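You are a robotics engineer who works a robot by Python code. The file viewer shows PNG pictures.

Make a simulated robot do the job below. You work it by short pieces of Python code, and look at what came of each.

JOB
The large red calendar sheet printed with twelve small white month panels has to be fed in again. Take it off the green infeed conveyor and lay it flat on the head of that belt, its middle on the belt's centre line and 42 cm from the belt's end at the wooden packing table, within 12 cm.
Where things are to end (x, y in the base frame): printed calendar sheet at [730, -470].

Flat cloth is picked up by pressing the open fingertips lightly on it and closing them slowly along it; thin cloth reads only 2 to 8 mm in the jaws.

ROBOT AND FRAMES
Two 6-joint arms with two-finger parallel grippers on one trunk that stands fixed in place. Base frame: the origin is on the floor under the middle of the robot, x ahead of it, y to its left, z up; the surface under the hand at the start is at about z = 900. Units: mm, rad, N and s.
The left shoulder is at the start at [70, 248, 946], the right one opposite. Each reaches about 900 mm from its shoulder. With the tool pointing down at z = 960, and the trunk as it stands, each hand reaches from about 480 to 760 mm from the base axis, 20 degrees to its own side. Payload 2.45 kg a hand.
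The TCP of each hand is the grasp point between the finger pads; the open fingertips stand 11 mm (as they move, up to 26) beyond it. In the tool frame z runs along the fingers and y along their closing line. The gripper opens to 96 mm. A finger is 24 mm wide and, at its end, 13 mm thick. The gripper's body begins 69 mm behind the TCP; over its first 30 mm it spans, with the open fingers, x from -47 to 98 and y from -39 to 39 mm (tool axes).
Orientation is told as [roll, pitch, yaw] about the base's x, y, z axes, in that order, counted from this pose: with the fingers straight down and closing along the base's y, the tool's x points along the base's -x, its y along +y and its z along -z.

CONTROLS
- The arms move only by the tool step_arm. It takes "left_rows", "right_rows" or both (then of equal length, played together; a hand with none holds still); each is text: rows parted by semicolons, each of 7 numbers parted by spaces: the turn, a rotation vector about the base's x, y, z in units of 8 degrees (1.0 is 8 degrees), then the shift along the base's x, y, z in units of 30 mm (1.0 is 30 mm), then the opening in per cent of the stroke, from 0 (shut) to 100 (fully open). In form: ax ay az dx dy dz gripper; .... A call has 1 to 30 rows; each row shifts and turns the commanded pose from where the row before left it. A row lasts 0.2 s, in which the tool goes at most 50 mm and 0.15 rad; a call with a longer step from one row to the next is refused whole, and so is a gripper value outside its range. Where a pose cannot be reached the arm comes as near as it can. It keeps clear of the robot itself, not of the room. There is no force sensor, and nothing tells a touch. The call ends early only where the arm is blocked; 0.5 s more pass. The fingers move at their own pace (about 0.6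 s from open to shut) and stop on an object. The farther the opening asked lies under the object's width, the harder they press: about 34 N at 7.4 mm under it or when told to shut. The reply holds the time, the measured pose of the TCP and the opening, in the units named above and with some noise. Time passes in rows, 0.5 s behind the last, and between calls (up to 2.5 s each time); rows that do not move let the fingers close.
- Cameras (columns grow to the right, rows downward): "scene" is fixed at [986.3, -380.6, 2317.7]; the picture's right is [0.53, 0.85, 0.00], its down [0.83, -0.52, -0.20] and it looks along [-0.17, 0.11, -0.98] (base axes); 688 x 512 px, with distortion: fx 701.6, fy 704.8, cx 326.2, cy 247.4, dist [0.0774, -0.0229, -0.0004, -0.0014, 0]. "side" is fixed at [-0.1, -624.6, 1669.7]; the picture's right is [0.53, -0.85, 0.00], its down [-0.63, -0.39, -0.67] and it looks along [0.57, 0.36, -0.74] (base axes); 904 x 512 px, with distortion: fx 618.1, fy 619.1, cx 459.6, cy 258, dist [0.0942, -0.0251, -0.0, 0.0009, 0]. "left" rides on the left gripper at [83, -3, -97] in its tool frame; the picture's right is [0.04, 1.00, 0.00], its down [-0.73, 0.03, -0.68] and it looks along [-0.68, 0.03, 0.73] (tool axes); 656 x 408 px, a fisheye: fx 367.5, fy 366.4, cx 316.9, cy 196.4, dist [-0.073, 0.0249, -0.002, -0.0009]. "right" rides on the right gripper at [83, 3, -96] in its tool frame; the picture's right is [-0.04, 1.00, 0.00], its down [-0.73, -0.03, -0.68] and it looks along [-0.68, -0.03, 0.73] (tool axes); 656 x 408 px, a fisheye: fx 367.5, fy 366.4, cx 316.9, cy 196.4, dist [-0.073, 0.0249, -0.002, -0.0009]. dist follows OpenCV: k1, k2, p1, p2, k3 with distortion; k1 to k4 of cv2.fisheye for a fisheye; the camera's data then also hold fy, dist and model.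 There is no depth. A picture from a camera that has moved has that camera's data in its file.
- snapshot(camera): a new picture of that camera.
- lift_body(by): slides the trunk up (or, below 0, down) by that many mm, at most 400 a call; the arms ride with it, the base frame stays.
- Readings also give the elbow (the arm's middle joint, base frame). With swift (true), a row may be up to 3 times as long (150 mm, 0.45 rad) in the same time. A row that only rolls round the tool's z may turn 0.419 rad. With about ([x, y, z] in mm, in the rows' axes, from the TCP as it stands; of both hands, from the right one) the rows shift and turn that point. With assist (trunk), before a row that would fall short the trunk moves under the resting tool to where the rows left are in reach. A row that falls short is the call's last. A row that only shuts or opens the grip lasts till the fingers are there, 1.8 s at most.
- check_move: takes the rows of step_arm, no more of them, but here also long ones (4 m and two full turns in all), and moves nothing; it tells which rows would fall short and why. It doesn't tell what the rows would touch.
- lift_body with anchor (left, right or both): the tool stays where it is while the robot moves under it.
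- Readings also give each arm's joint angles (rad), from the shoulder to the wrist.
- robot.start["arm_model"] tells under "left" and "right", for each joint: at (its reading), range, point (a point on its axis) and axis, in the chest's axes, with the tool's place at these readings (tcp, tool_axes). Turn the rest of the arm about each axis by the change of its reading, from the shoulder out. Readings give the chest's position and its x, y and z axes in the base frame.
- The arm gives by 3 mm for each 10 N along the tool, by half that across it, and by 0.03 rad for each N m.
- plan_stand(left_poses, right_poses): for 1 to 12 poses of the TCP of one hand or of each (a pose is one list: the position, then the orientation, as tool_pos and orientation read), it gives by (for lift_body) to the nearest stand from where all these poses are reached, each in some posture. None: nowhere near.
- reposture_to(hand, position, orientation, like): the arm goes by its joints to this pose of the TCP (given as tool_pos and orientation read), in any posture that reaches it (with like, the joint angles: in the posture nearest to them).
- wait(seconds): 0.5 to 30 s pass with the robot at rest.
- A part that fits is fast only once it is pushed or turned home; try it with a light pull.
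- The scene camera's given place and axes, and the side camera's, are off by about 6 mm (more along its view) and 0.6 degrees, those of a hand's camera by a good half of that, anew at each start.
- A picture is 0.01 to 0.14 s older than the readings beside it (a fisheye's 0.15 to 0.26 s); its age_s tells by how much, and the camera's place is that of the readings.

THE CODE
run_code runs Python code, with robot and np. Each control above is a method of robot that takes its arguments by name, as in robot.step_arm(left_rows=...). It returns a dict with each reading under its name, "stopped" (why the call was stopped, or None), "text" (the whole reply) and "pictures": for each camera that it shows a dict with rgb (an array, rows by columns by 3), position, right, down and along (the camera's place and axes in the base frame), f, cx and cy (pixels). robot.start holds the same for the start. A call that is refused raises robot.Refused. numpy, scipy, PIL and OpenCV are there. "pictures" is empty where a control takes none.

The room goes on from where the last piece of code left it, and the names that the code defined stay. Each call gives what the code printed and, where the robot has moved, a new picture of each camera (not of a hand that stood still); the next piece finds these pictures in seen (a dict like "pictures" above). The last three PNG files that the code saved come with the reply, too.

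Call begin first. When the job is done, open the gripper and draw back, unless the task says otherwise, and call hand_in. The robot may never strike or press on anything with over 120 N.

Request:
begin()

```text
The code runs in /workdir/runs/start0.
time_s: 0.0
left_tool_pos: [681.1, 248.6, 1066.5]
left_orientation: [0.0, 0.003, 0.0]
left_gripper_width: 96.2
left_joint angles: [2.175, 0.0, 0.0, 0.229, 0.0, -1.943, 0.0]
left_elbow: [396.0, 249.1, 1134.6]
right_tool_pos: [680.8, -247.9, 1009.2]
right_orientation: [0.0, 0.003, 0.0]
right_gripper_width: 95.8
right_joint angles: [2.328, 0.0, 0.0, 0.733, 0.0, -1.592, 0.0]
right_elbow: [361.4, -249.7, 1181.7]
trunk travel left (down, up): [-430.0, 410.0]
chest position: [4.9, -0.2, 945.6]
chest axes: [[1.0, 0.0, -0.0049], [0.0, 1.0, 0.0], [0.0049, 0.0, 1.0]]
at 0 s; pictures: scene, right, left, side
```

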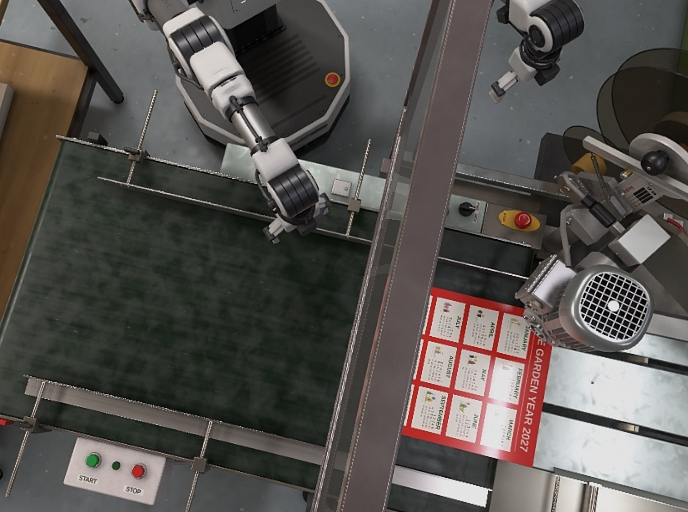

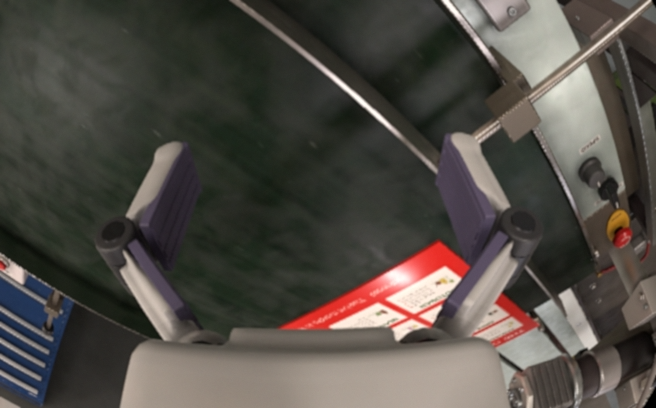

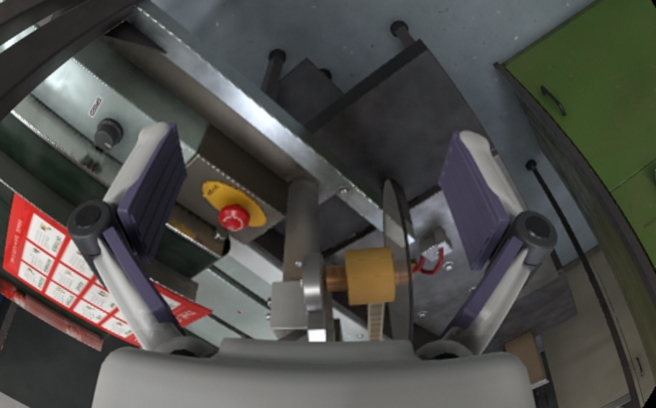

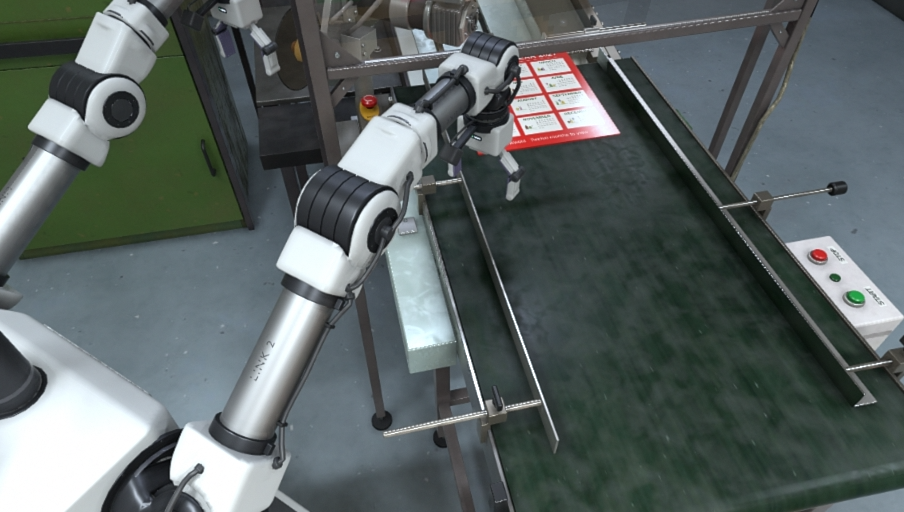

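```python
import cv2, os
from PIL import Image
print(os.getcwd())
S=robot.start
print(S.keys())
for k,v in S['pictures'].items():
    print(k,{a:b for a,b in v.items() if a!='rgb'})
print(S['arm_model'])
def save(p,name,scale=2,crop=None):
    im=p['rgb'] if isinstance(p,dict) else p
    if crop: im=im[crop[1]:crop[3],crop[0]:crop[2]]
    im=cv2.resize(np.ascontiguousarray(im),None,fx=scale,fy=scale,interpolation=cv2.INTER_CUBIC)
    Image.fromarray(im).save(name)
save(S['pictures']['scene'],'a.png',2.5)
save(S['pictures']['side'],'b.png',2)
```

```text
/workdir/runs/start0
dict_keys(['stopped', 'text', 'time_s', 'left_tool_pos', 'left_orientation', 'left_gripper_width', 'left_joint angles', 'left_elbow', 'right_tool_pos', 'right_orientation', 'right_gripper_width', 'right_joint angles', 'right_elbow', 'trunk travel left (down, up)', 'chest position', 'chest axes', 'pictures', 'arm_model'])
scene {'position': array([ 986.3, -380.6, 2317.7]), 'right': array([0.528 , 0.8493, 0.    ]), 'down': array([ 0.832 , -0.5173, -0.2004]), 'along': array([-0.1702,  0.1058, -0.9797]), 'f': 701.6, 'cx': 326.2, 'cy': 247.4, 'fy': 704.8, 'dist': array([ 0.0774, -0.0229, -0.0004, -0.0014,  0.    ]), 'model': 'radial', 'age_s': 0.043}
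right {'position': array([ 596.6, -243.4, 1107.9]), 'right': array([ 4.080e-02,  9.992e-01, -1.000e-04]), 'down': array([ 0.7339, -0.0299,  0.6786]), 'along': array([ 0.6781, -0.0278, -0.7345]), 'f': 367.5, 'cx': 316.9, 'cy': 196.4, 'fy': 366.4, 'dist': array([-0.073 ,  0.0249, -0.002 , -0.0009]), 'model': 'fisheye', 'age_s': 0.169}
left {'position': array([ 598.6,  245.5, 1162.1]), 'right': array([-4.070e-02,  9.992e-01, -3.000e-04]), 'down': array([0.7347, 0.0302, 0.6778]), 'along': array([ 0.6773,  0.0274, -0.7353]), 'f': 367.5, 'cx': 316.9, 'cy': 196.4, 'fy': 366.4, 'dist': array([-0.073 ,  0.0249, -0.002 , -0.0009]), 'model': 'fisheye', 'age_s': 0.224}
side {'position': array([-1.0000e-01, -6.2460e+02,  1.6697e+03]), 'right': array([ 0.5311, -0.8473,  0.    ]), 'down': array([-0.6272, -0.3931, -0.6724]), 'along': array([ 0.5698,  0.3571, -0.7402]), 'f': 618.1, 'cx': 459.6, 'cy': 258.0, 'fy': 619.1, 'dist': array([ 0.0942, -0.0251, -0.    ,  0.0009,  0.    ]), 'model': 'radial', 'age_s': 0.038}
{'left': {'at': [2.17503, 0.0, 0.0, 0.22864, 0.0, -1.94273, 0.0], 'range': [[-1.15192, 2.96706], [-0.40143, 2.56563], [0.0, 0.0], [0.03491, 2.51327], [-2.86234, 2.86234], [-2.00713, 2.00713], [-3.00197, 3.00197]], 'point': [[65.4, 175.9, 0.6], [65.4, 248.2, 0.6], [157.9, 248.3, 65.1], [391.4, 248.3, 190.1], [472.3, 248.3, 255.9], [668.8, 248.3, 334.5], [669.3, 248.3, 279.5]], 'axis': [[0.0, -1.0, 0.0], [-0.5721, 0.0, 0.8202], [0.0, 0.0, 0.0], [-0.0001, 1.0, -0.0001], [-0.9285, -0.0001, -0.3713], [0.0001, -1.0, 0.0001], [-0.0085, 0.0001, 1.0]], 'slides': [False, False, False, False, False, False, False], 'tcp': [670.6, 248.3, 127.9], 'tool_axes': [[-1.0, -0.0001, -0.0085], [-0.0001, 1.0, -0.0001], [0.0085, -0.0001, -1.0]]}, 'right': {'at': [2.32879, 0.00017, 0.0, 0.73304, -0.00017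, -1.59191, 0.0], 'range': [[-1.15192, 2.96706], [-0.40143, 2.56563], [0.0, 0.0], [0.03491, 2.51327], [-2.86234, 2.86234], [-2.00713, 2.00713], [-3.00197, 3.00197]], 'point': [[65.4, -175.9, 0.6], [65.4, -248.2, 0.6], [146.9, -248.2, 78.5], [358.4, -248.3, 237.9], [457.1, -248.3, 271.8], [668.6, -248.3, 278.1], [669.1, -248.3, 223.1]], 'axis': [[0.0, -1.0, 0.0], [0.691, 0.0, -0.7228], [0.0, 0.0, 0.0], [0.0001, 1.0, 0.0001], [0.9996, -0.0001, 0.0298], [-0.0001, -1.0, 0.0], [0.0087, 0.0, -1.0]], 'slides': [False, False, False, False, False, False, False], 'tcp': [670.4, -248.3, 71.5], 'tool_axes': [[-1.0, 0.0001, -0.0087], [0.0001, 1.0, 0.0], [0.0087, 0.0, -1.0]]}}
at 0 s; pictures: a.png, b.png
```

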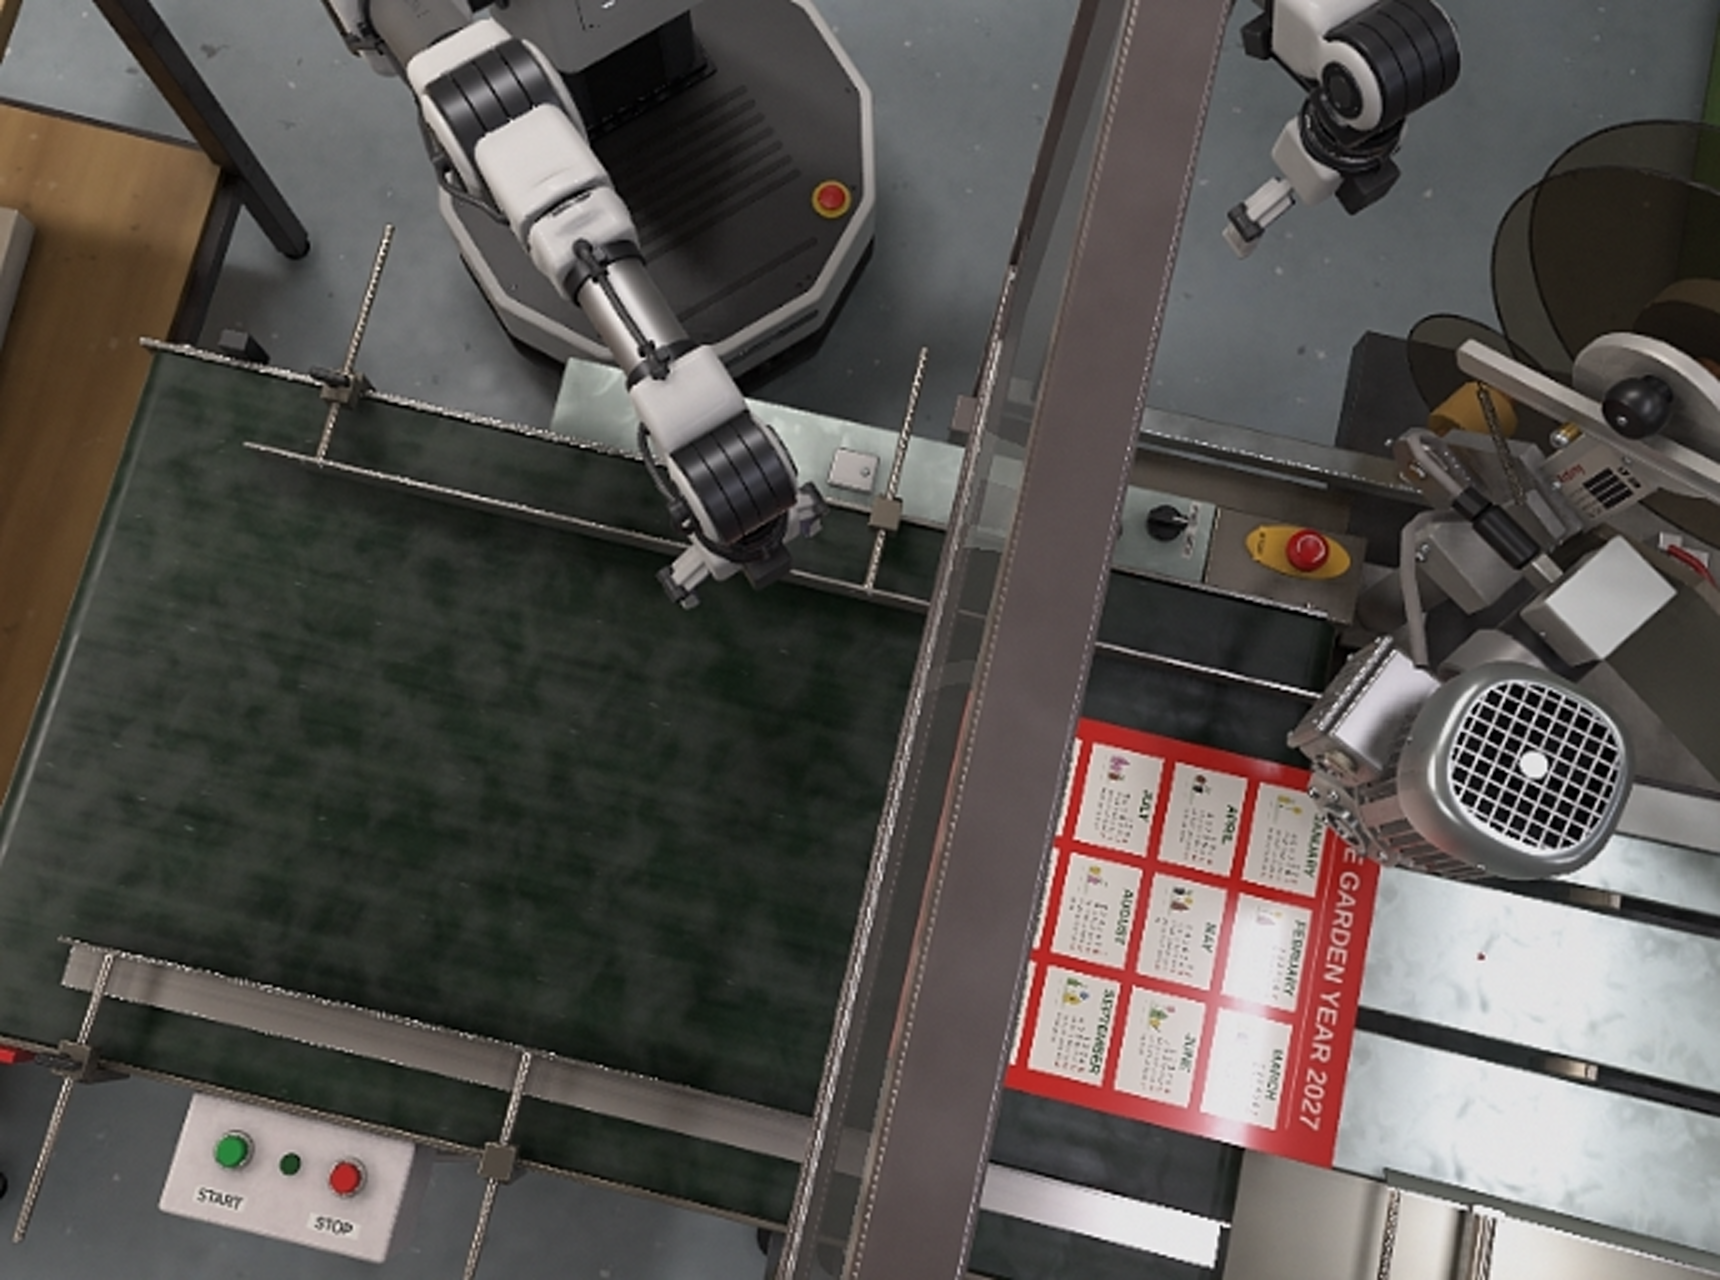

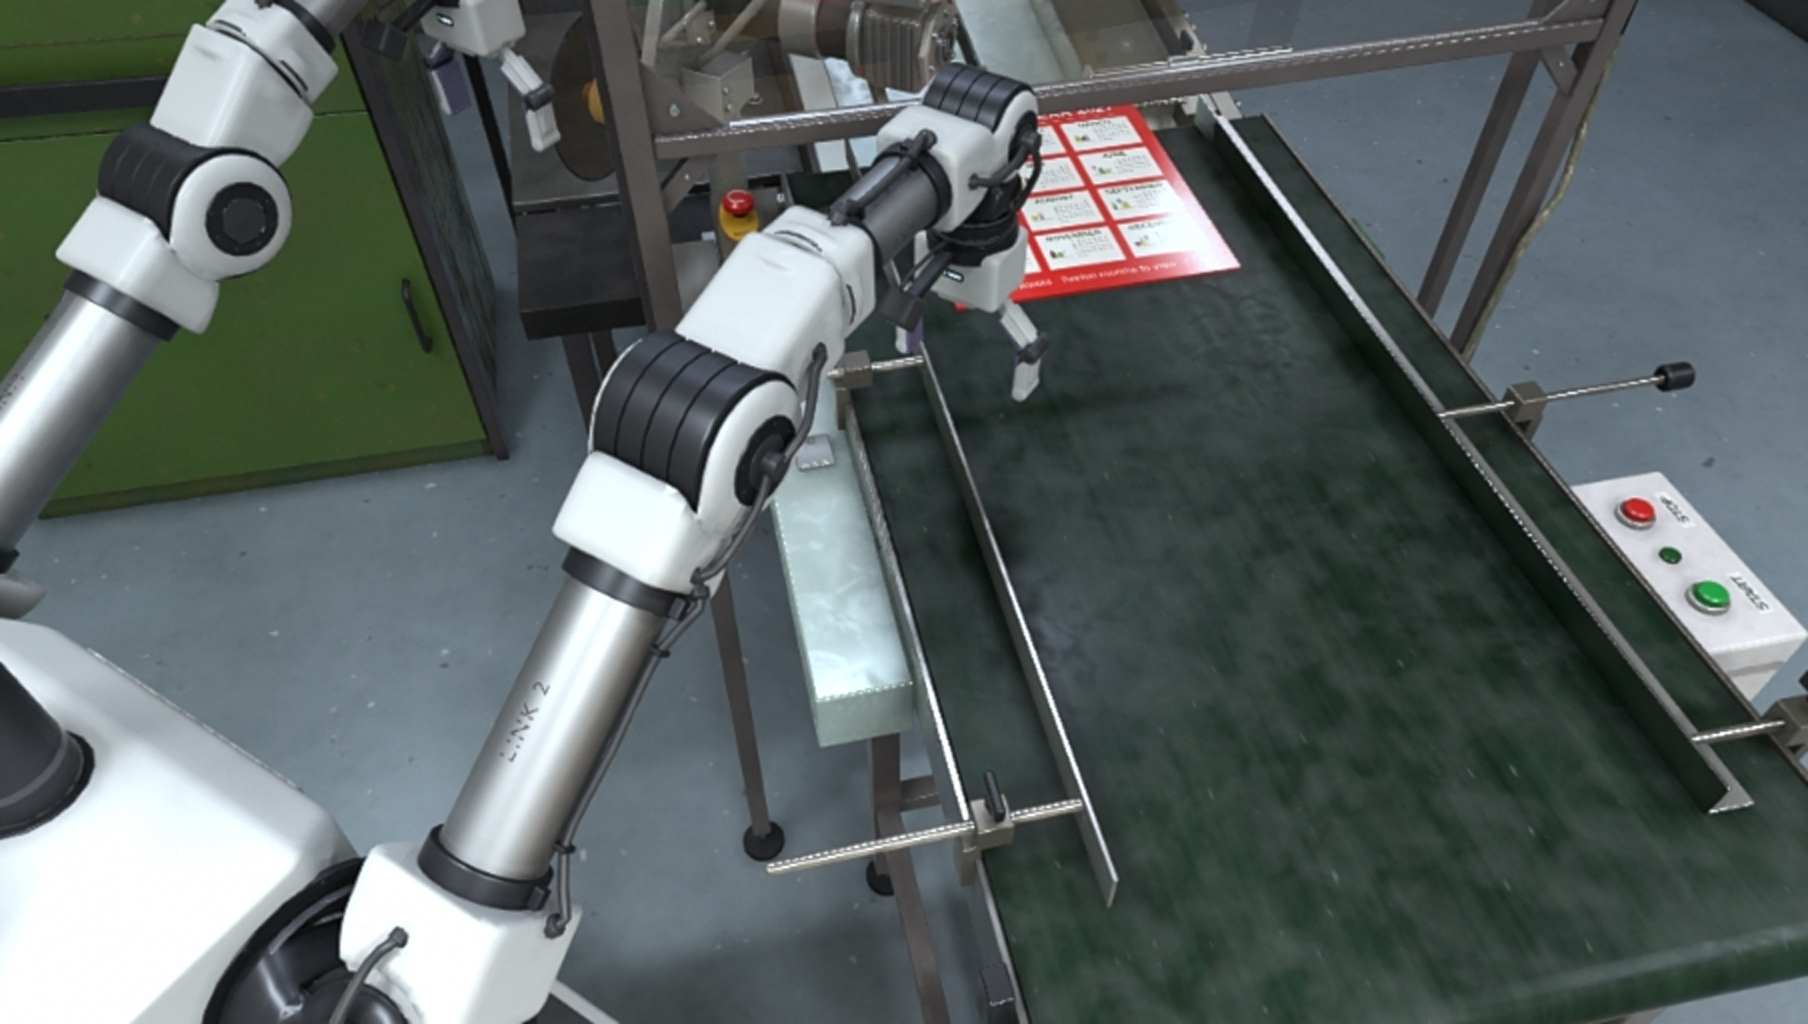

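```python
np.set_printoptions(precision=1,suppress=True)
def Kof(p): return np.array([[p['f'],0,p['cx']],[0,p.get('fy',p['f']),p['cy']],[0,0,1.]])
def Rof(p): return np.array([p['right'],p['down'],p['along']]).T
def ray(p,u,v):
    pt=np.array([[[u,v]]],float)
    if p['model']=='fisheye': n=cv2.fisheye.undistortPoints(pt,Kof(p),np.array(p['dist'],float))[0,0]
    else: n=cv2.undistortPoints(pt,Kof(p),np.array(p['dist'],float))[0,0]
    d=Rof(p)@np.array([n[0],n[1],1.]); return np.array(p['position'],float),d/np.linalg.norm(d)
def onz(p,u,v,z=900):
    o,d=ray(p,u,v); return o+d*(z-o[2])/d[2]
def proj(p,P):
    P=np.atleast_2d(np.array(P,float)); c=(P-p['position'])@Rof(p)
    if p['model']=='fisheye':
        r=np.hypot(c[:,0],c[:,1]); th=np.arctan2(r,c[:,2]); k=p['dist']
        td=th*(1+k[0]*th**2+k[1]*th**4+k[2]*th**6+k[3]*th**8)
        return np.c_[p['f']*td*c[:,0]/r+p['cx'],p['fy']*td*c[:,1]/r+p['cy']]
    return cv2.projectPoints(c.reshape(-1,1,3),np.zeros(3),np.zeros(3),Kof(p),np.array(p['dist'],float))[0].reshape(-1,2)
def tri(*obs):
    A=np.zeros((3,3));b=np.zeros(3);rs=[]
    for p,u,v in obs:
        o,d=ray(p,u,v);M=np.eye(3)-np.outer(d,d);A+=M;b+=M@o;rs.append((o,M))
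    X=np.linalg.solve(A,b); return X,[round(float(np.linalg.norm(M@(X-o))),1) for o,M in rs]
P0=S['pictures'];sc=P0['scene'];sd=P0['side'];rc=P0['right'];lc=P0['left']
s=lambda u,v:(sc,(u+.5)/2.5-.5,(v+.5)/2.5-.5)
d_=lambda u,v:(sd,(u+.5)/2-.5,(v+.5)/2-.5)
print('start btn',tri(s(231,1150),d_(1710,594)))
print('stop btn',tri(s(346,1177),d_(1636,509)))
print('estop',tri(s(1307,549),d_(737,201)))
print('near rail end top',tri(s(245,444),d_(1115,880)))
print('near rod1 end',tri(s(389,228),d_(770,868)))
print('near rod1 at rail',tri(s(321,460),d_(1080,805)))
print('near rod2 at rail',tri(s(870,589),d_(921,360)))
print('far rod1 at rail',tri(s(108,955),d_(1695,740)))
print('far rod2 at rail',tri(s(527,1053),d_(1442,414)))
print('sheet near corner',tri((rc,440,240),d_(957,310)), tri((rc,440,240),(lc,15,193)))
for n,o in [('far-left corner scene',s(1332,1167)),('edge near',s(1082,718)),('edge near2',s(1308,769)),('edge far',s(1008,1087)),('lead',s(1380,866)),
  ('side near-far',d_(1240,267)),('side near-near',d_(957,310)),('rc',(rc,440,240)),('rc2',(rc,537,325)),('lc',(lc,15,193)),('lc2',(lc,212,311)),('beltend1',s(158,352)),('beltend2',s(0,830)),('beltedge',s(1338,620)),('far',s(1240,1150))]:
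    print(n,onz(*o))
save(rc,'a.png',2.5);save(lc,'b.png',2.5)
```

```text
start btn (array([ 853.9, -820.2,  896.7]), [6.9, 6.9])
stop btn (array([ 918. , -755.4,  897.5]), [7.2, 7.2])
estop (array([898.5, 165.1, 882.6]), [10.4, 10.4])
near rail end top (array([ 373.9, -543.6,  929.5]), [6.6, 6.6])
near rod1 end (array([ 266.5, -352.1,  923.5]), [7.2, 7.2])
near rod1 at rail (array([ 413.9, -499.2,  920.3]), [6.2, 6.2])
near rod2 at rail (array([ 742.1, -171.1,  922.4]), [9.0, 9.0])
far rod1 at rail (array([ 680.1, -825.1,  925.8]), [5.3, 5.3])
far rod2 at rail (array([ 913.5, -590.3,  927.2]), [6.2, 6.2])
sheet near corner (array([ 825.2, -149.8,  918.5]), [0.2, 0.2]) (array([ 844. , -142.5,  904.8]), [1.3, 1.3])
far-left corner scene [1311.6 -116.7  900. ]
edge near [923.7 -86.8 900. ]
edge near2 [1053.8   44.7  900. ]
edge far [1133.1 -296.   900. ]
lead [1146.5   48.3  900. ]
side near-far [1055.4 -347.4  900. ]
side near-near [ 845.2 -138.3  900. ]
rc [ 847.8 -140.5  900. ]
rc2 [1089.    95.3  900. ]
lc [ 850.4 -151.4  900. ]
lc2 [1084.2  105.5  900. ]
beltend1 [ 254.5 -576.5  900. ]
beltend2 [ 543.1 -865.7  900. ]
beltedge [966.6 135.7 900. ]
far [1265.1 -169.5  900. ]
at 0 s; pictures: a.png, b.png
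```

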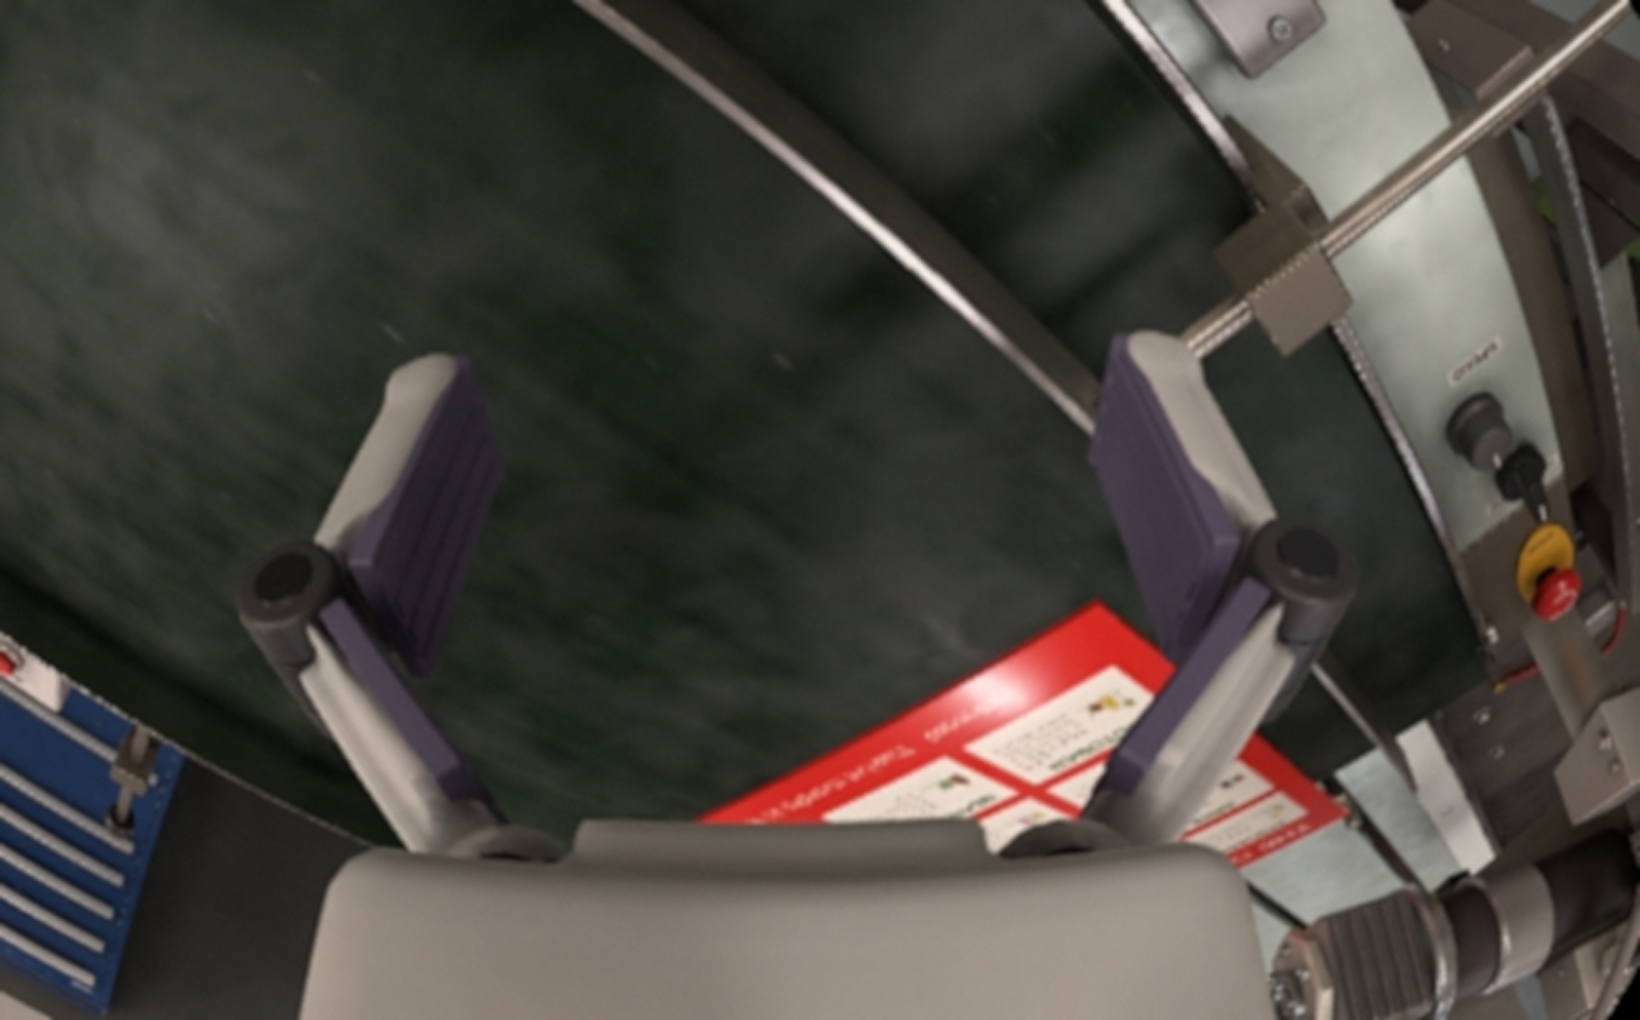

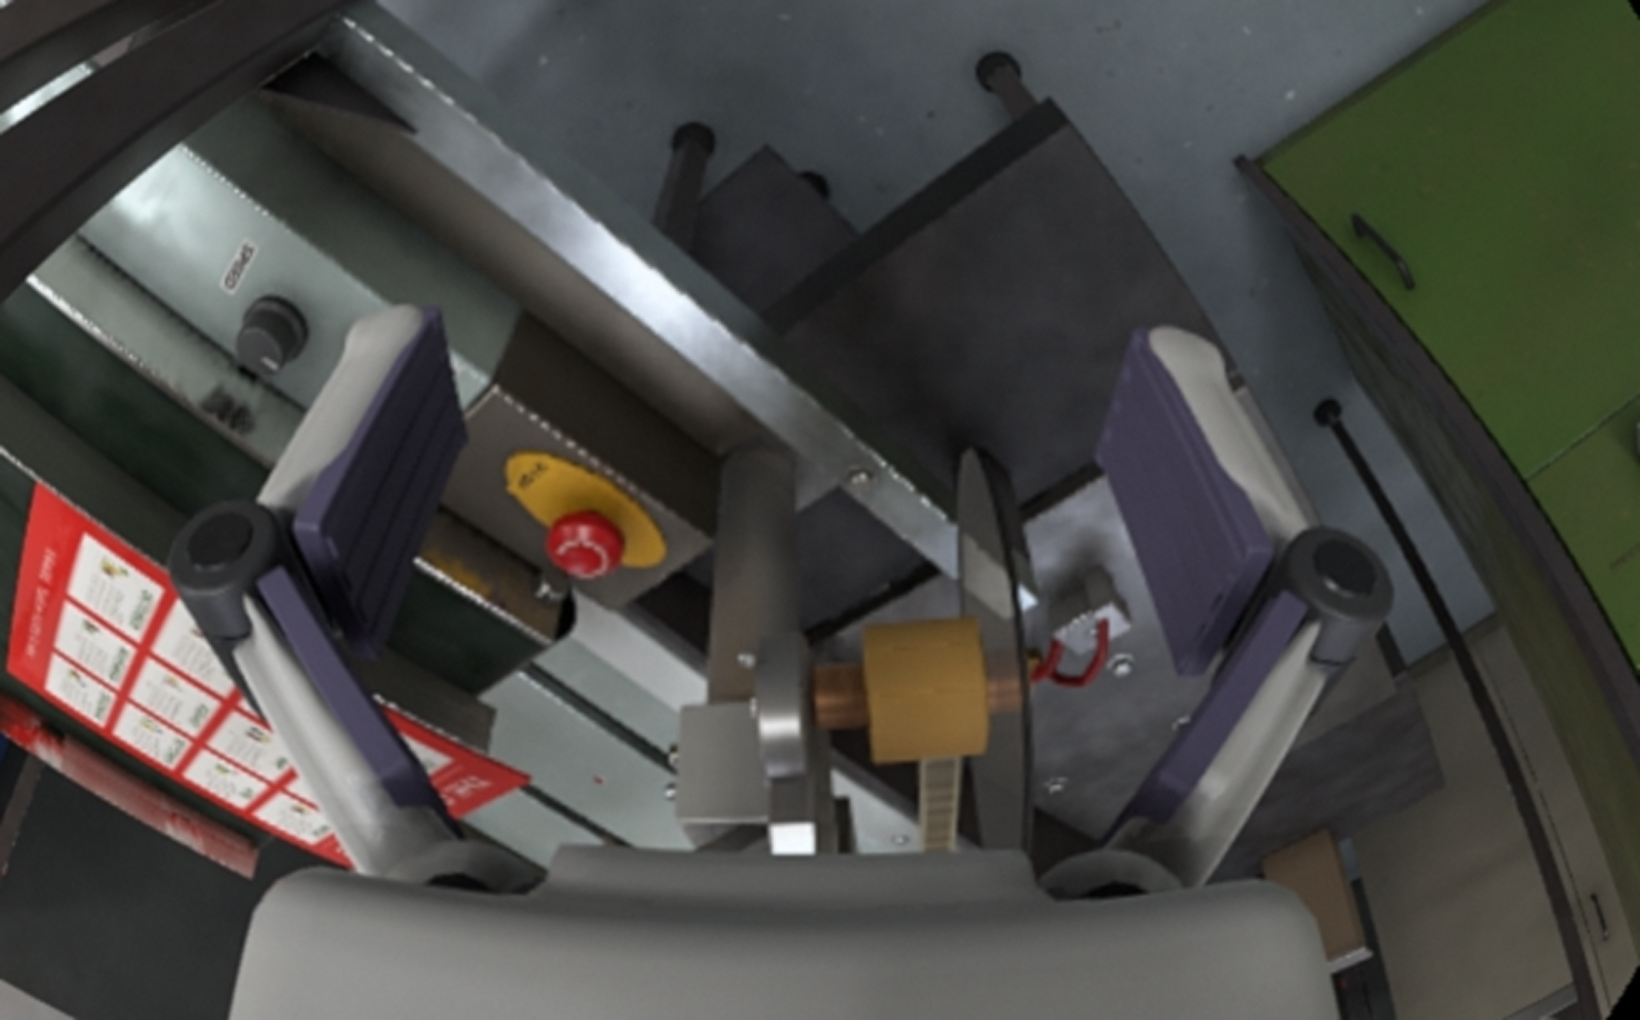

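```python
q=np.sqrt(.5)
def uw(P): P=np.array(P,float); return np.array([(P[0]+P[1])*q,(P[0]-P[1])*q,P[2]])
def xy(u,w,z): return np.array([(u+w)*q,(u-w)*q,z])
print('foot',uw(onz(*d_(763,843),z=10)),uw(onz(*d_(882,880),z=10)))
def onu(p,a,b,u0):
    o,d=ray(p,a,b);o=uw(o);d=uw(d);return o+d*(u0-o[0])/d[0]
for u0 in (400,440,460,480,500,520,540):
    print(u0,'bar bottom L',onu(*d_(657,158),u0),'top L',onu(*d_(655,135),u0),'R',onu(*d_(1590,42),u0), 'scene',onu(*s(930,600),u0),onu(*s(810,1130),u0),onu(*s(955,410),u0))
save(sd,'a.png',4,(270,0,650,200))
save(sc,'b.png',4,(300,60,520,330))
save(sd,'c.png',4,(560,0,904,230))
```

```text
foot [454.5 413.3  10. ] [359.8 570.3  10. ]
400 bar bottom L [ 400.   435.  1162.6] top L [ 400.   436.5 1181. ] R [ 400.  1195.9 1156.2] scene [ 400.  1377.  4138.9] [ 400.   817.1 4242.7] [ 400.  2800.8 7692.1]
440 bar bottom L [ 440.   434.6 1138.5] top L [ 440.   436.3 1157.8] R [ 440.  1231.7 1131.8] scene [ 440.   796.7 1564.3] [ 440.  1028.4 1521.3] [440.  207.7  94.3]
460 bar bottom L [ 460.   434.5 1126.4] top L [ 460.   436.2 1146.2] R [ 460.  1249.6 1119.6] scene [460.  506.6 276.9] [ 460.  1134.   160.6] [  460.  -1088.8 -3704.6]
480 bar bottom L [ 480.   434.3 1114.4] top L [ 480.   436.1 1134.6] R [ 480.  1267.5 1107.4] scene [  480.    216.4 -1010.4] [  480.   1239.7 -1200.1] [  480.  -2385.3 -7503.4]
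500 bar bottom L [ 500.   434.2 1102.3] top L [ 500.   435.9 1123. ] R [ 500.  1285.5 1095.2] scene [  500.    -73.7 -2297.7] [  500.   1345.3 -2560.8] [   500.   -3681.8 -11302.3]
520 bar bottom L [ 520.   434.  1090.3] top L [ 520.   435.8 1111.4] R [ 520.  1303.4 1083. ] scene [  520.   -363.8 -3585. ] [  520.   1451.  -3921.5] [   520.   -4978.3 -15101.2]
540 bar bottom L [ 540.   433.9 1078.2] top L [ 540.   435.7 1099.7] R [ 540.  1321.3 1070.8] scene [  540.   -654.  -4872.4] [  540.   1556.6 -5282.2] [   540.   -6274.8 -18900.1]
at 0 s; pictures: a.png, b.png, c.png
```

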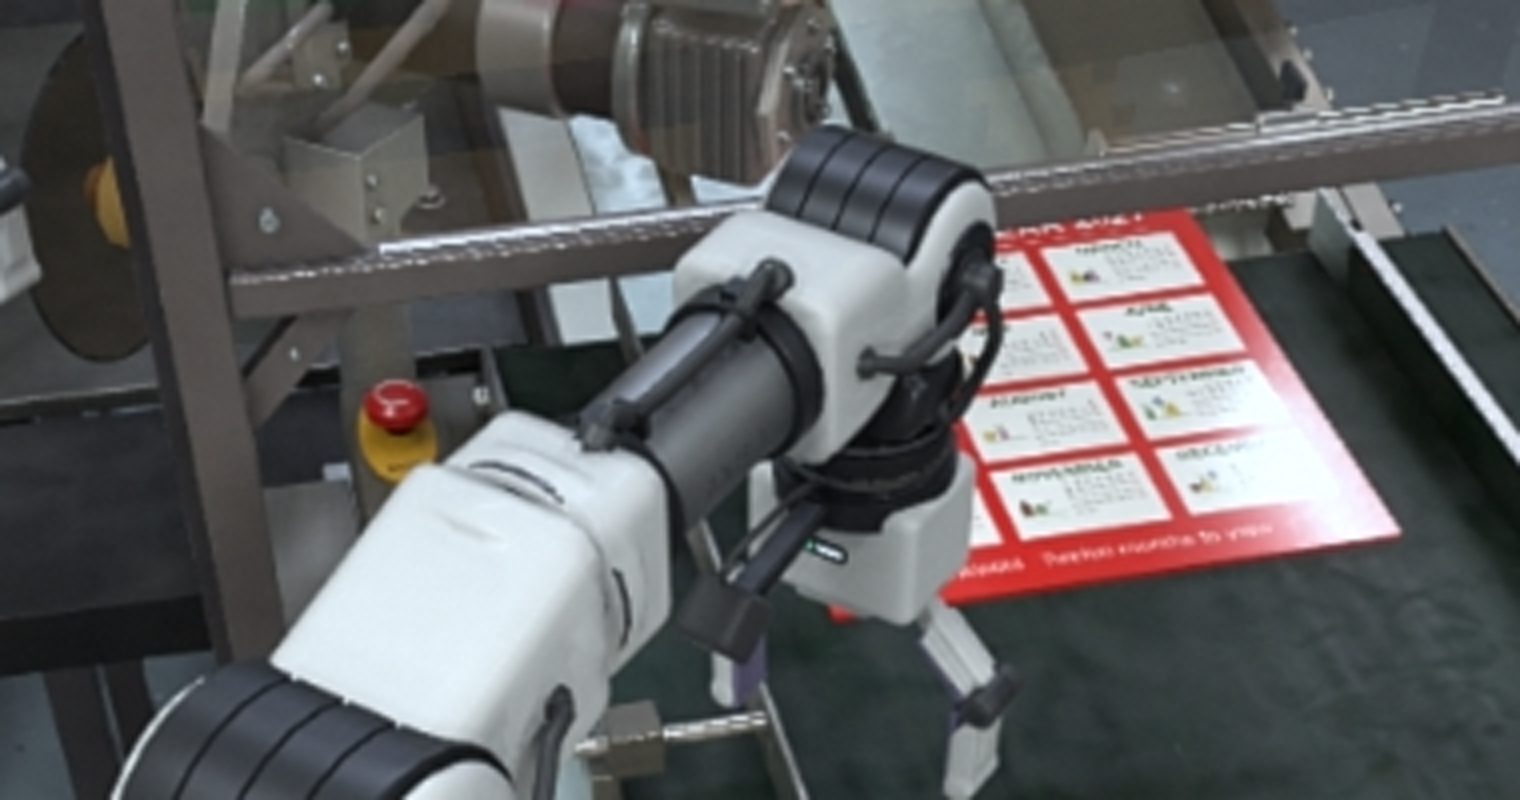

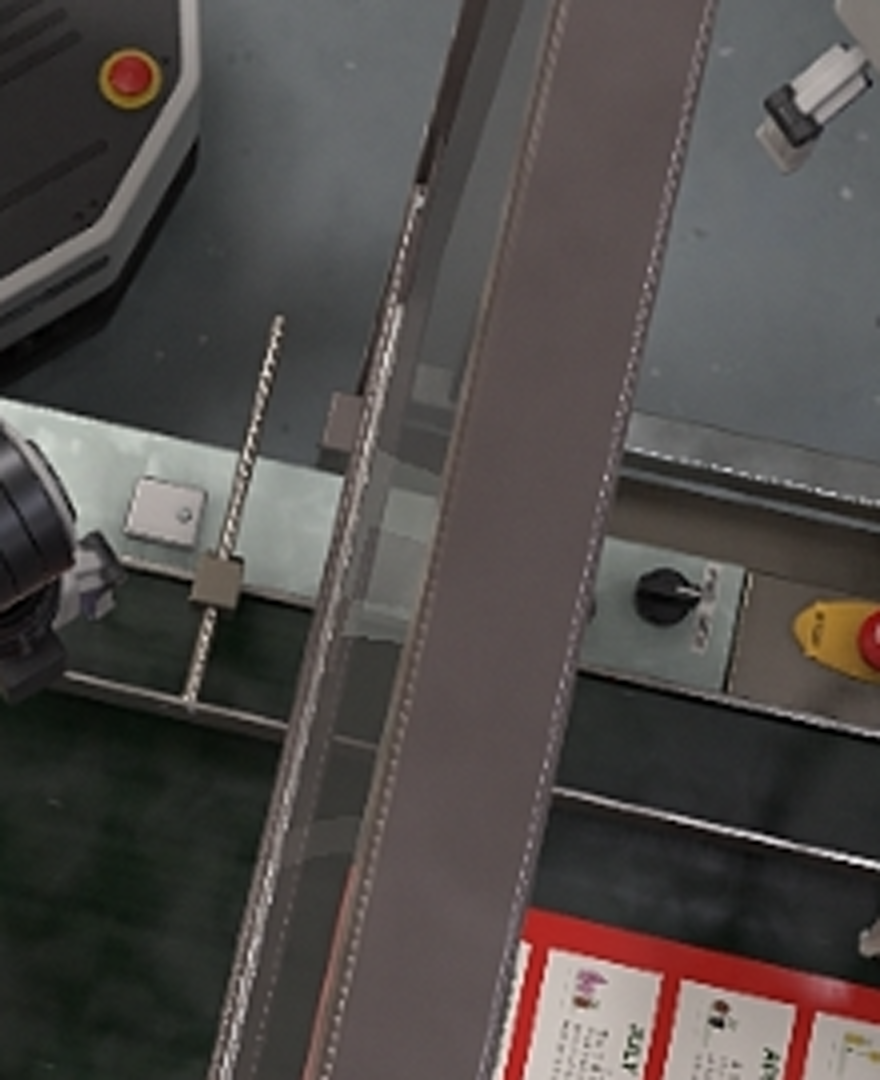

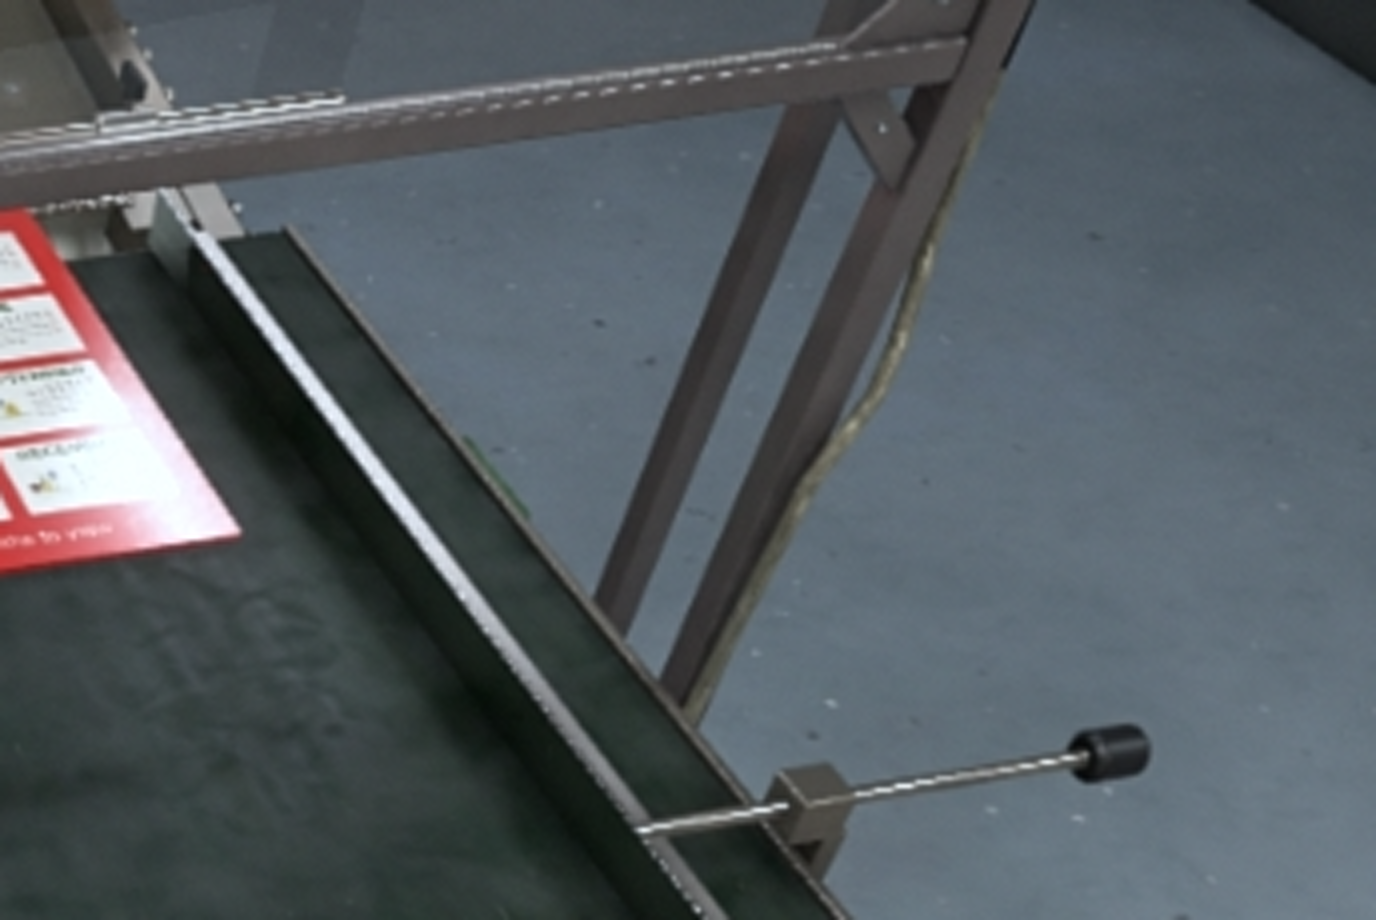

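```python
from scipy.spatial.transform import Rotation as Rot
from scipy.optimize import least_squares
R0=np.diag([-1.,1,-1])
def o2R(o): return Rot.from_euler('xyz',o).as_matrix()@R0
def R2o(R): return Rot.from_matrix(R@R0.T).as_euler('xyz')
def toolR(az,tilt,spin=180):
    # fingers lean toward azimuth az by tilt; spin=180: camera on the far/top side
    return (Rot.from_euler('z',az,degrees=True)*Rot.from_euler('y',-tilt,degrees=True)*Rot.from_euler('z',spin,degrees=True)).as_matrix()@R0
AM=S['arm_model']
def fk(j,hand='right',chest=None):
    m=AM[hand];R=np.eye(3);t=np.zeros(3);pts=[]
    for i in range(7):
        p=np.array(m['point'][i]);a=np.array(m['axis'][i]);pts.append(R@p+t)
        if np.linalg.norm(a)<.5: continue
        Ri=Rot.from_rotvec(a/np.linalg.norm(a)*(j[i]-m['at'][i])).as_matrix()
        t=t+R@(p-Ri@p);R=R@Ri
    C=np.array(S['chest axes']).T;c=np.array(S['chest position'] if chest is None else chest)
    return C@(R@np.array(m['tcp'])+t)+c, C@R@np.array(m['tool_axes']).T,[C@p+c for p in pts]
def ik(P,R,j0,hand='right',chest=None):
    idx=[0,1,3,4,5,6];rg=np.array(AM[hand]['range'])[idx]
    def f(x):
        j=np.zeros(7);j[idx]=x;p,r,_=fk(j,hand,chest)
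        return np.r_[p-P,200*Rot.from_matrix(r@R.T).as_rotvec()]
    r=least_squares(f,np.clip(np.array(j0)[idx],rg[:,0]+1e-3,rg[:,1]-1e-3),bounds=(rg[:,0],rg[:,1]))
    j=np.zeros(7);j[idx]=r.x;return j,np.linalg.norm(r.fun)
print(fk(S['right_joint angles'])[0],S['right_tool_pos'])
np.set_printoptions(precision=2,suppress=True)
for dz in (0,100):
  ch=np.array(S['chest position'])+[0,0,dz]
  for P,az,t in [((880,-150,920),10,45),((880,-150,920),20,45),((880,-150,920),30,45),((895,-155,920),15,50),((895,-155,920),25,50),((860,-150,920),15,40),((800,-220,960),20,45)]:
    for j7 in (2.8,-2.8):
        j,e=ik(np.array(P),toolR(az,t),[2,0,0,.5,0,-.8,j7],chest=ch)
        print(dz,P,az,t,j,round(e,1),uw(fk(j,chest=ch)[2][5]))
```

```text
[ 675.7 -248.4 1013.3] [680.8, -247.9, 1009.2]
0 (880, -150, 920) 10 45 [ 1.99 -0.11  0.    0.53  0.15 -0.68  3.  ] 1.7 [ 394.93  645.38 1065.6 ]
0 (880, -150, 920) 10 45 [ 2.01 -0.15  0.    0.58 -0.07 -0.63 -3.  ] 26.2 [ 410.88  620.17 1061.45]
0 (880, -150, 920) 20 45 [ 1.94 -0.07  0.    0.43  0.31 -0.77  2.73] 0.0 [ 383.76  666.56 1066.07]
0 (880, -150, 920) 20 45 [ 2.06 -0.17  0.    0.71 -0.12 -0.5  -3.  ] 58.0 [ 409.1   607.87 1051.36]
0 (880, -150, 920) 30 45 [ 1.83 -0.04  0.    0.18  0.42 -0.95  2.54] 3.2 [ 372.38  687.45 1064.35]
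0 (880, -150, 920) 30 45 [ 2.11 -0.18  0.    0.88 -0.22 -0.31 -3.  ] 88.1 [ 399.09  595.46 1033.39]
0 (895, -155, 920) 15 50 [ 1.95 -0.08  0.    0.48  0.28 -0.62  2.81] 0.0 [ 386.17  663.31 1052.78]
0 (895, -155, 920) 15 50 [ 2.02 -0.15  0.    0.65 -0.11 -0.45 -3.  ] 41.2 [ 406.77  621.72 1042.94]
0 (895, -155, 920) 25 50 [ 1.81 -0.04  0.    0.18  0.42 -0.84  2.59] 0.2 [ 374.37  688.15 1052.68]
0 (895, -155, 920) 25 50 [ 2.06 -0.16  0.    0.8  -0.18 -0.29 -3.  ] 72.1 [ 400.46  610.73 1028.89]
0 (860, -150, 920) 15 40 [ 2.02 -0.1   0.    0.56  0.21 -0.78  2.89] 0.0 [ 387.01  647.75 1078.25]
0 (860, -150, 920) 15 40 [ 2.07 -0.17  0.    0.68 -0.08 -0.66 -3.  ] 43.8 [ 409.1   607.17 1070.2 ]
0 (800, -220, 960) 20 45 [ 2.34  0.04  0.    1.13  0.5  -0.52  2.4 ] 0.0 [ 277.7   659.48 1106.07]
0 (800, -220, 960) 20 45 [ 2.4  -0.09  0.    1.33 -0.24 -0.18 -3.  ] 65.1 [ 300.88  594.32 1080.6 ]
100 (880, -150, 920) 10 45 [ 1.9  -0.11  0.    0.66  0.17 -0.46  2.97] 0.0 [ 396.49  644.5  1066.07]
100 (880, -150, 920) 10 45 [ 1.92 -0.15  0.    0.71 -0.1  -0.41 -3.  ] 21.3 [ 408.16  623.28 1061.86]
100 (880, -150, 920) 20 45 [ 1.88 -0.07  0.    0.61  0.42 -0.54  2.59] 0.0 [ 383.76  666.56 1066.07]
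100 (880, -150, 920) 20 45 [ 1.96 -0.17  0.    0.82 -0.18 -0.28 -3.  ] 50.7 [ 403.09  611.81 1051.3 ]
100 (880, -150, 920) 30 45 [ 1.8  -0.04  0.    0.44  0.54 -0.71  2.36] 0.0 [ 375.05  690.49 1066.07]
100 (880, -150, 920) 30 45 [ 1.99 -0.17  0.    0.97 -0.31 -0.1  -3.  ] 77.5 [ 388.06  603.05 1034.82]
100 (895, -155, 920) 15 50 [ 1.86 -0.08  0.    0.61  0.4  -0.41  2.67] 0.0 [ 386.17  663.3  1052.78]
100 (895, -155, 920) 15 50 [ 1.91 -0.15  0.    0.74 -0.15 -0.25 -3.  ] 35.2 [ 402.54  625.83 1043.66]
100 (895, -155, 920) 25 50 [ 1.8  -0.04  0.    0.49  0.6  -0.56  2.36] 0.0 [ 374.52  688.31 1052.78]
100 (895, -155, 920) 25 50 [ 1.94 -0.15  0.    0.87 -0.25 -0.1  -3.  ] 63.4 [ 392.27  617.   1030.29]
100 (860, -150, 920) 15 40 [ 1.95 -0.1   0.    0.72  0.26 -0.55  2.81] 0.0 [ 387.01  647.75 1078.25]
100 (860, -150, 920) 15 40 [ 1.98 -0.17  0.    0.81 -0.12 -0.43 -3.  ] 37.8 [ 405.02  609.56 1069.74]
100 (800, -220, 960) 20 45 [ 2.23  0.04  0.    1.24  0.81 -0.35  2.07] 0.0 [ 277.7   659.48 1106.07]
100 (800, -220, 960) 20 45 [ 2.23  0.04  0.    1.24 -2.33  0.35 -1.07] 0.0 [ 277.7   659.52 1106.09]
at 0 s; pictures: none, as the robot has not moved
```

```python
st={'right':{'P':np.array(S['right_tool_pos'],float),'R':o2R([0,0,0]),'g':100},'left':{'P':np.array(S['left_tool_pos'],float),'R':o2R([0,0,0]),'g':100}}
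last=S
def rows_to(P0_,R0_,g0,P,R,g,step=30,astep=0.12,n=None):
    d=P-P0_;rv=Rot.from_matrix(R@R0_.T).as_rotvec()
    if n is None: n=int(max(1,np.ceil(np.linalg.norm(d)/step),np.ceil(np.linalg.norm(rv)/astep)))
    return [np.r_[np.degrees(rv)/8/n,d/30/n,g0+(g-g0)*(i+1)/n] for i in range(n)]
def fmt(rows): return '; '.join(' '.join('%.5f'%v for v in r) for r in rows)
def report(r,hand='right'):
    P=np.array(r[hand+'_tool_pos']);R=o2R(r[hand+'_orientation'])
    print('t',r['time_s'],'P',P,'uw',uw(P),'err',P-st[hand]['P'],'rerr',np.degrees(Rot.from_matrix(R@st[hand]['R'].T).as_rotvec()),'g',r[hand+'_gripper_width'],'stop',r['stopped'])
def path(wps,hand='right',step=30,astep=0.12,check=False,quiet=False):
    global last
    c=dict(st[hand]);rows=[]
    for w in wps:
        P=np.array(w.get('P',c['P']),float);R=w.get('R',c['R']);g=w.get('g',c['g'])
        rows+=rows_to(c['P'],c['R'],c['g'],P,R,g,w.get('step',step),astep,w.get('n'))
        c={'P':P,'R':R,'g':g}
    if check: 
        print(robot.check_move(**{hand+'_rows':fmt(rows[:30])})['text']);return
    for i in range(0,len(rows),30):
        last=robot.step_arm(**{hand+'_rows':fmt(rows[i:i+30])})
        if last['stopped']: print(last['text']);break
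    st[hand]=c
    if not quiet: report(last,hand)
    return last
def mv(P=None,R=None,g=None,hand='right',**k):
    w={}
    if P is not None:w['P']=P
    if R is not None:w['R']=R
    if g is not None:w['g']=g
    if 'n' in k:w['n']=k.pop('n')
    return path([w],hand,**k)
r=mv([620,-340,1040])
r=path([{'R':toolR(-80,0,0)},{'R':toolR(20,0)}],astep=0.14)
print(r['text'])
```

```text
t 2.0 P [ 615.9 -337.1 1041.4] uw [ 197.14  673.87 1041.4 ] err [-4.1  2.9  1.4] rerr [0.   0.17 0.  ] g 95.8 stop None
t 6.4 P [ 618.2 -341.4 1040.9] uw [ 195.73  678.54 1040.9 ] err [-1.8 -1.4  0.9] rerr [-0.04  0.29 -0.37] g 95.8 stop None
time_s: 6.4
left_tool_pos: [680.9, 248.1, 1066.4]
left_orientation: [0.0, 0.004, 0.0]
left_gripper_width: 96.2
left_joint angles: [2.168, 0.0, 0.0, 0.213, 0.0, -1.951, 0.0]
left_elbow: [400.6, 248.6, 1128.0]
right_tool_pos: [618.2, -341.4, 1040.9]
right_orientation: [-0.001, -0.005, -2.799]
right_gripper_width: 95.8
right_joint angles: [2.552, 0.162, 0.0, 1.026, -0.136, -1.518, 2.714]
right_elbow: [300.7, -310.0, 1237.7]
right joints allow a turn about the tool's z of: [0.175, -5.585]
trunk travel left (down, up): [-430.0, 410.0]
chest position: [4.7, -0.6, 945.8]
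chest axes: [[1.0, 0.0, -0.0046], [0.0, 1.0, 0.0004], [0.0046, -0.0004, 1.0]]
at 6 s; pictures: scene, right, side
```

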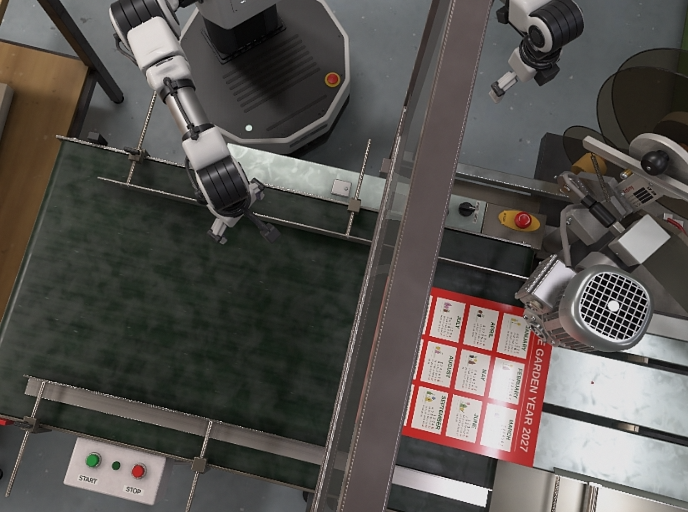

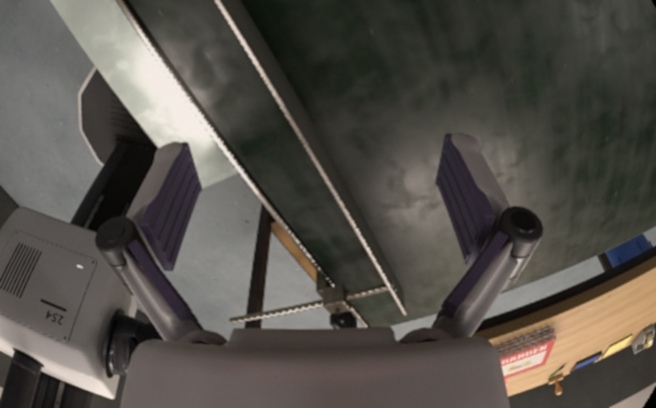

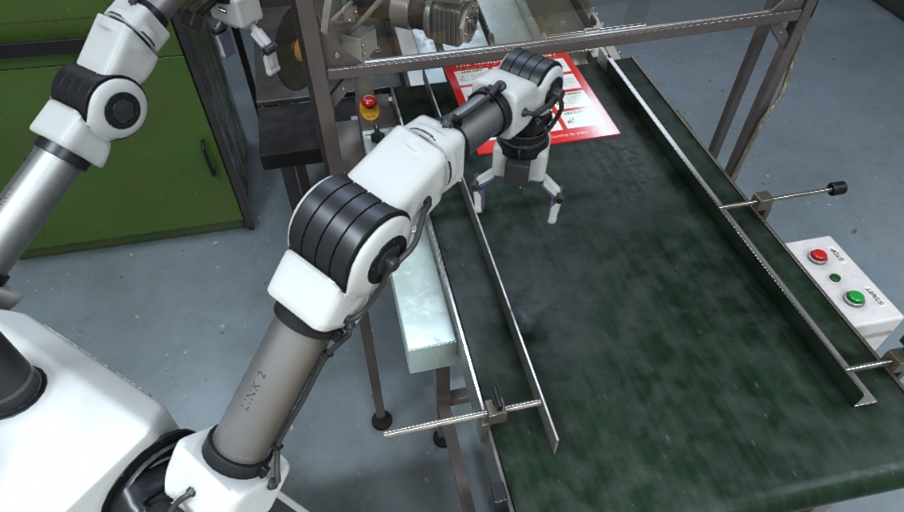

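```python
cal=[]
for g in (100,80,60,40,20,0):
    r=mv(g=g,n=3,quiet=True)
    sn=robot.snapshot(camera='right');p=sn['pictures']['right']
    cal.append((g,r['right_gripper_width'],p,r))
    print(g,r['right_gripper_width'],r['right_tool_pos'],r['right_orientation'])
ims=[cv2.resize(np.ascontiguousarray(c[2]['rgb'][60:300,130:520]),None,fx=2,fy=2,interpolation=cv2.INTER_CUBIC) for c in cal]
Image.fromarray(np.vstack([np.hstack(ims[i:i+2]) for i in (0,2,4)])).save('a.png')
```

```text
100 95.8 [618.1, -341.3, 1040.9] [0.0, -0.003, -2.794]
80 76.8 [618.2, -340.0, 1041.6] [0.004, 0.0, -2.794]
60 57.7 [618.3, -339.6, 1042.0] [0.003, -0.001, -2.794]
40 38.3 [618.1, -339.7, 1041.3] [-0.001, -0.002, -2.794]
20 18.9 [618.3, -339.7, 1041.8] [-0.002, -0.006, -2.793]
0 0.0 [618.3, -340.0, 1041.5] [-0.002, 0.002, -2.794]
at 13 s; pictures: scene, right, side, a.png
```

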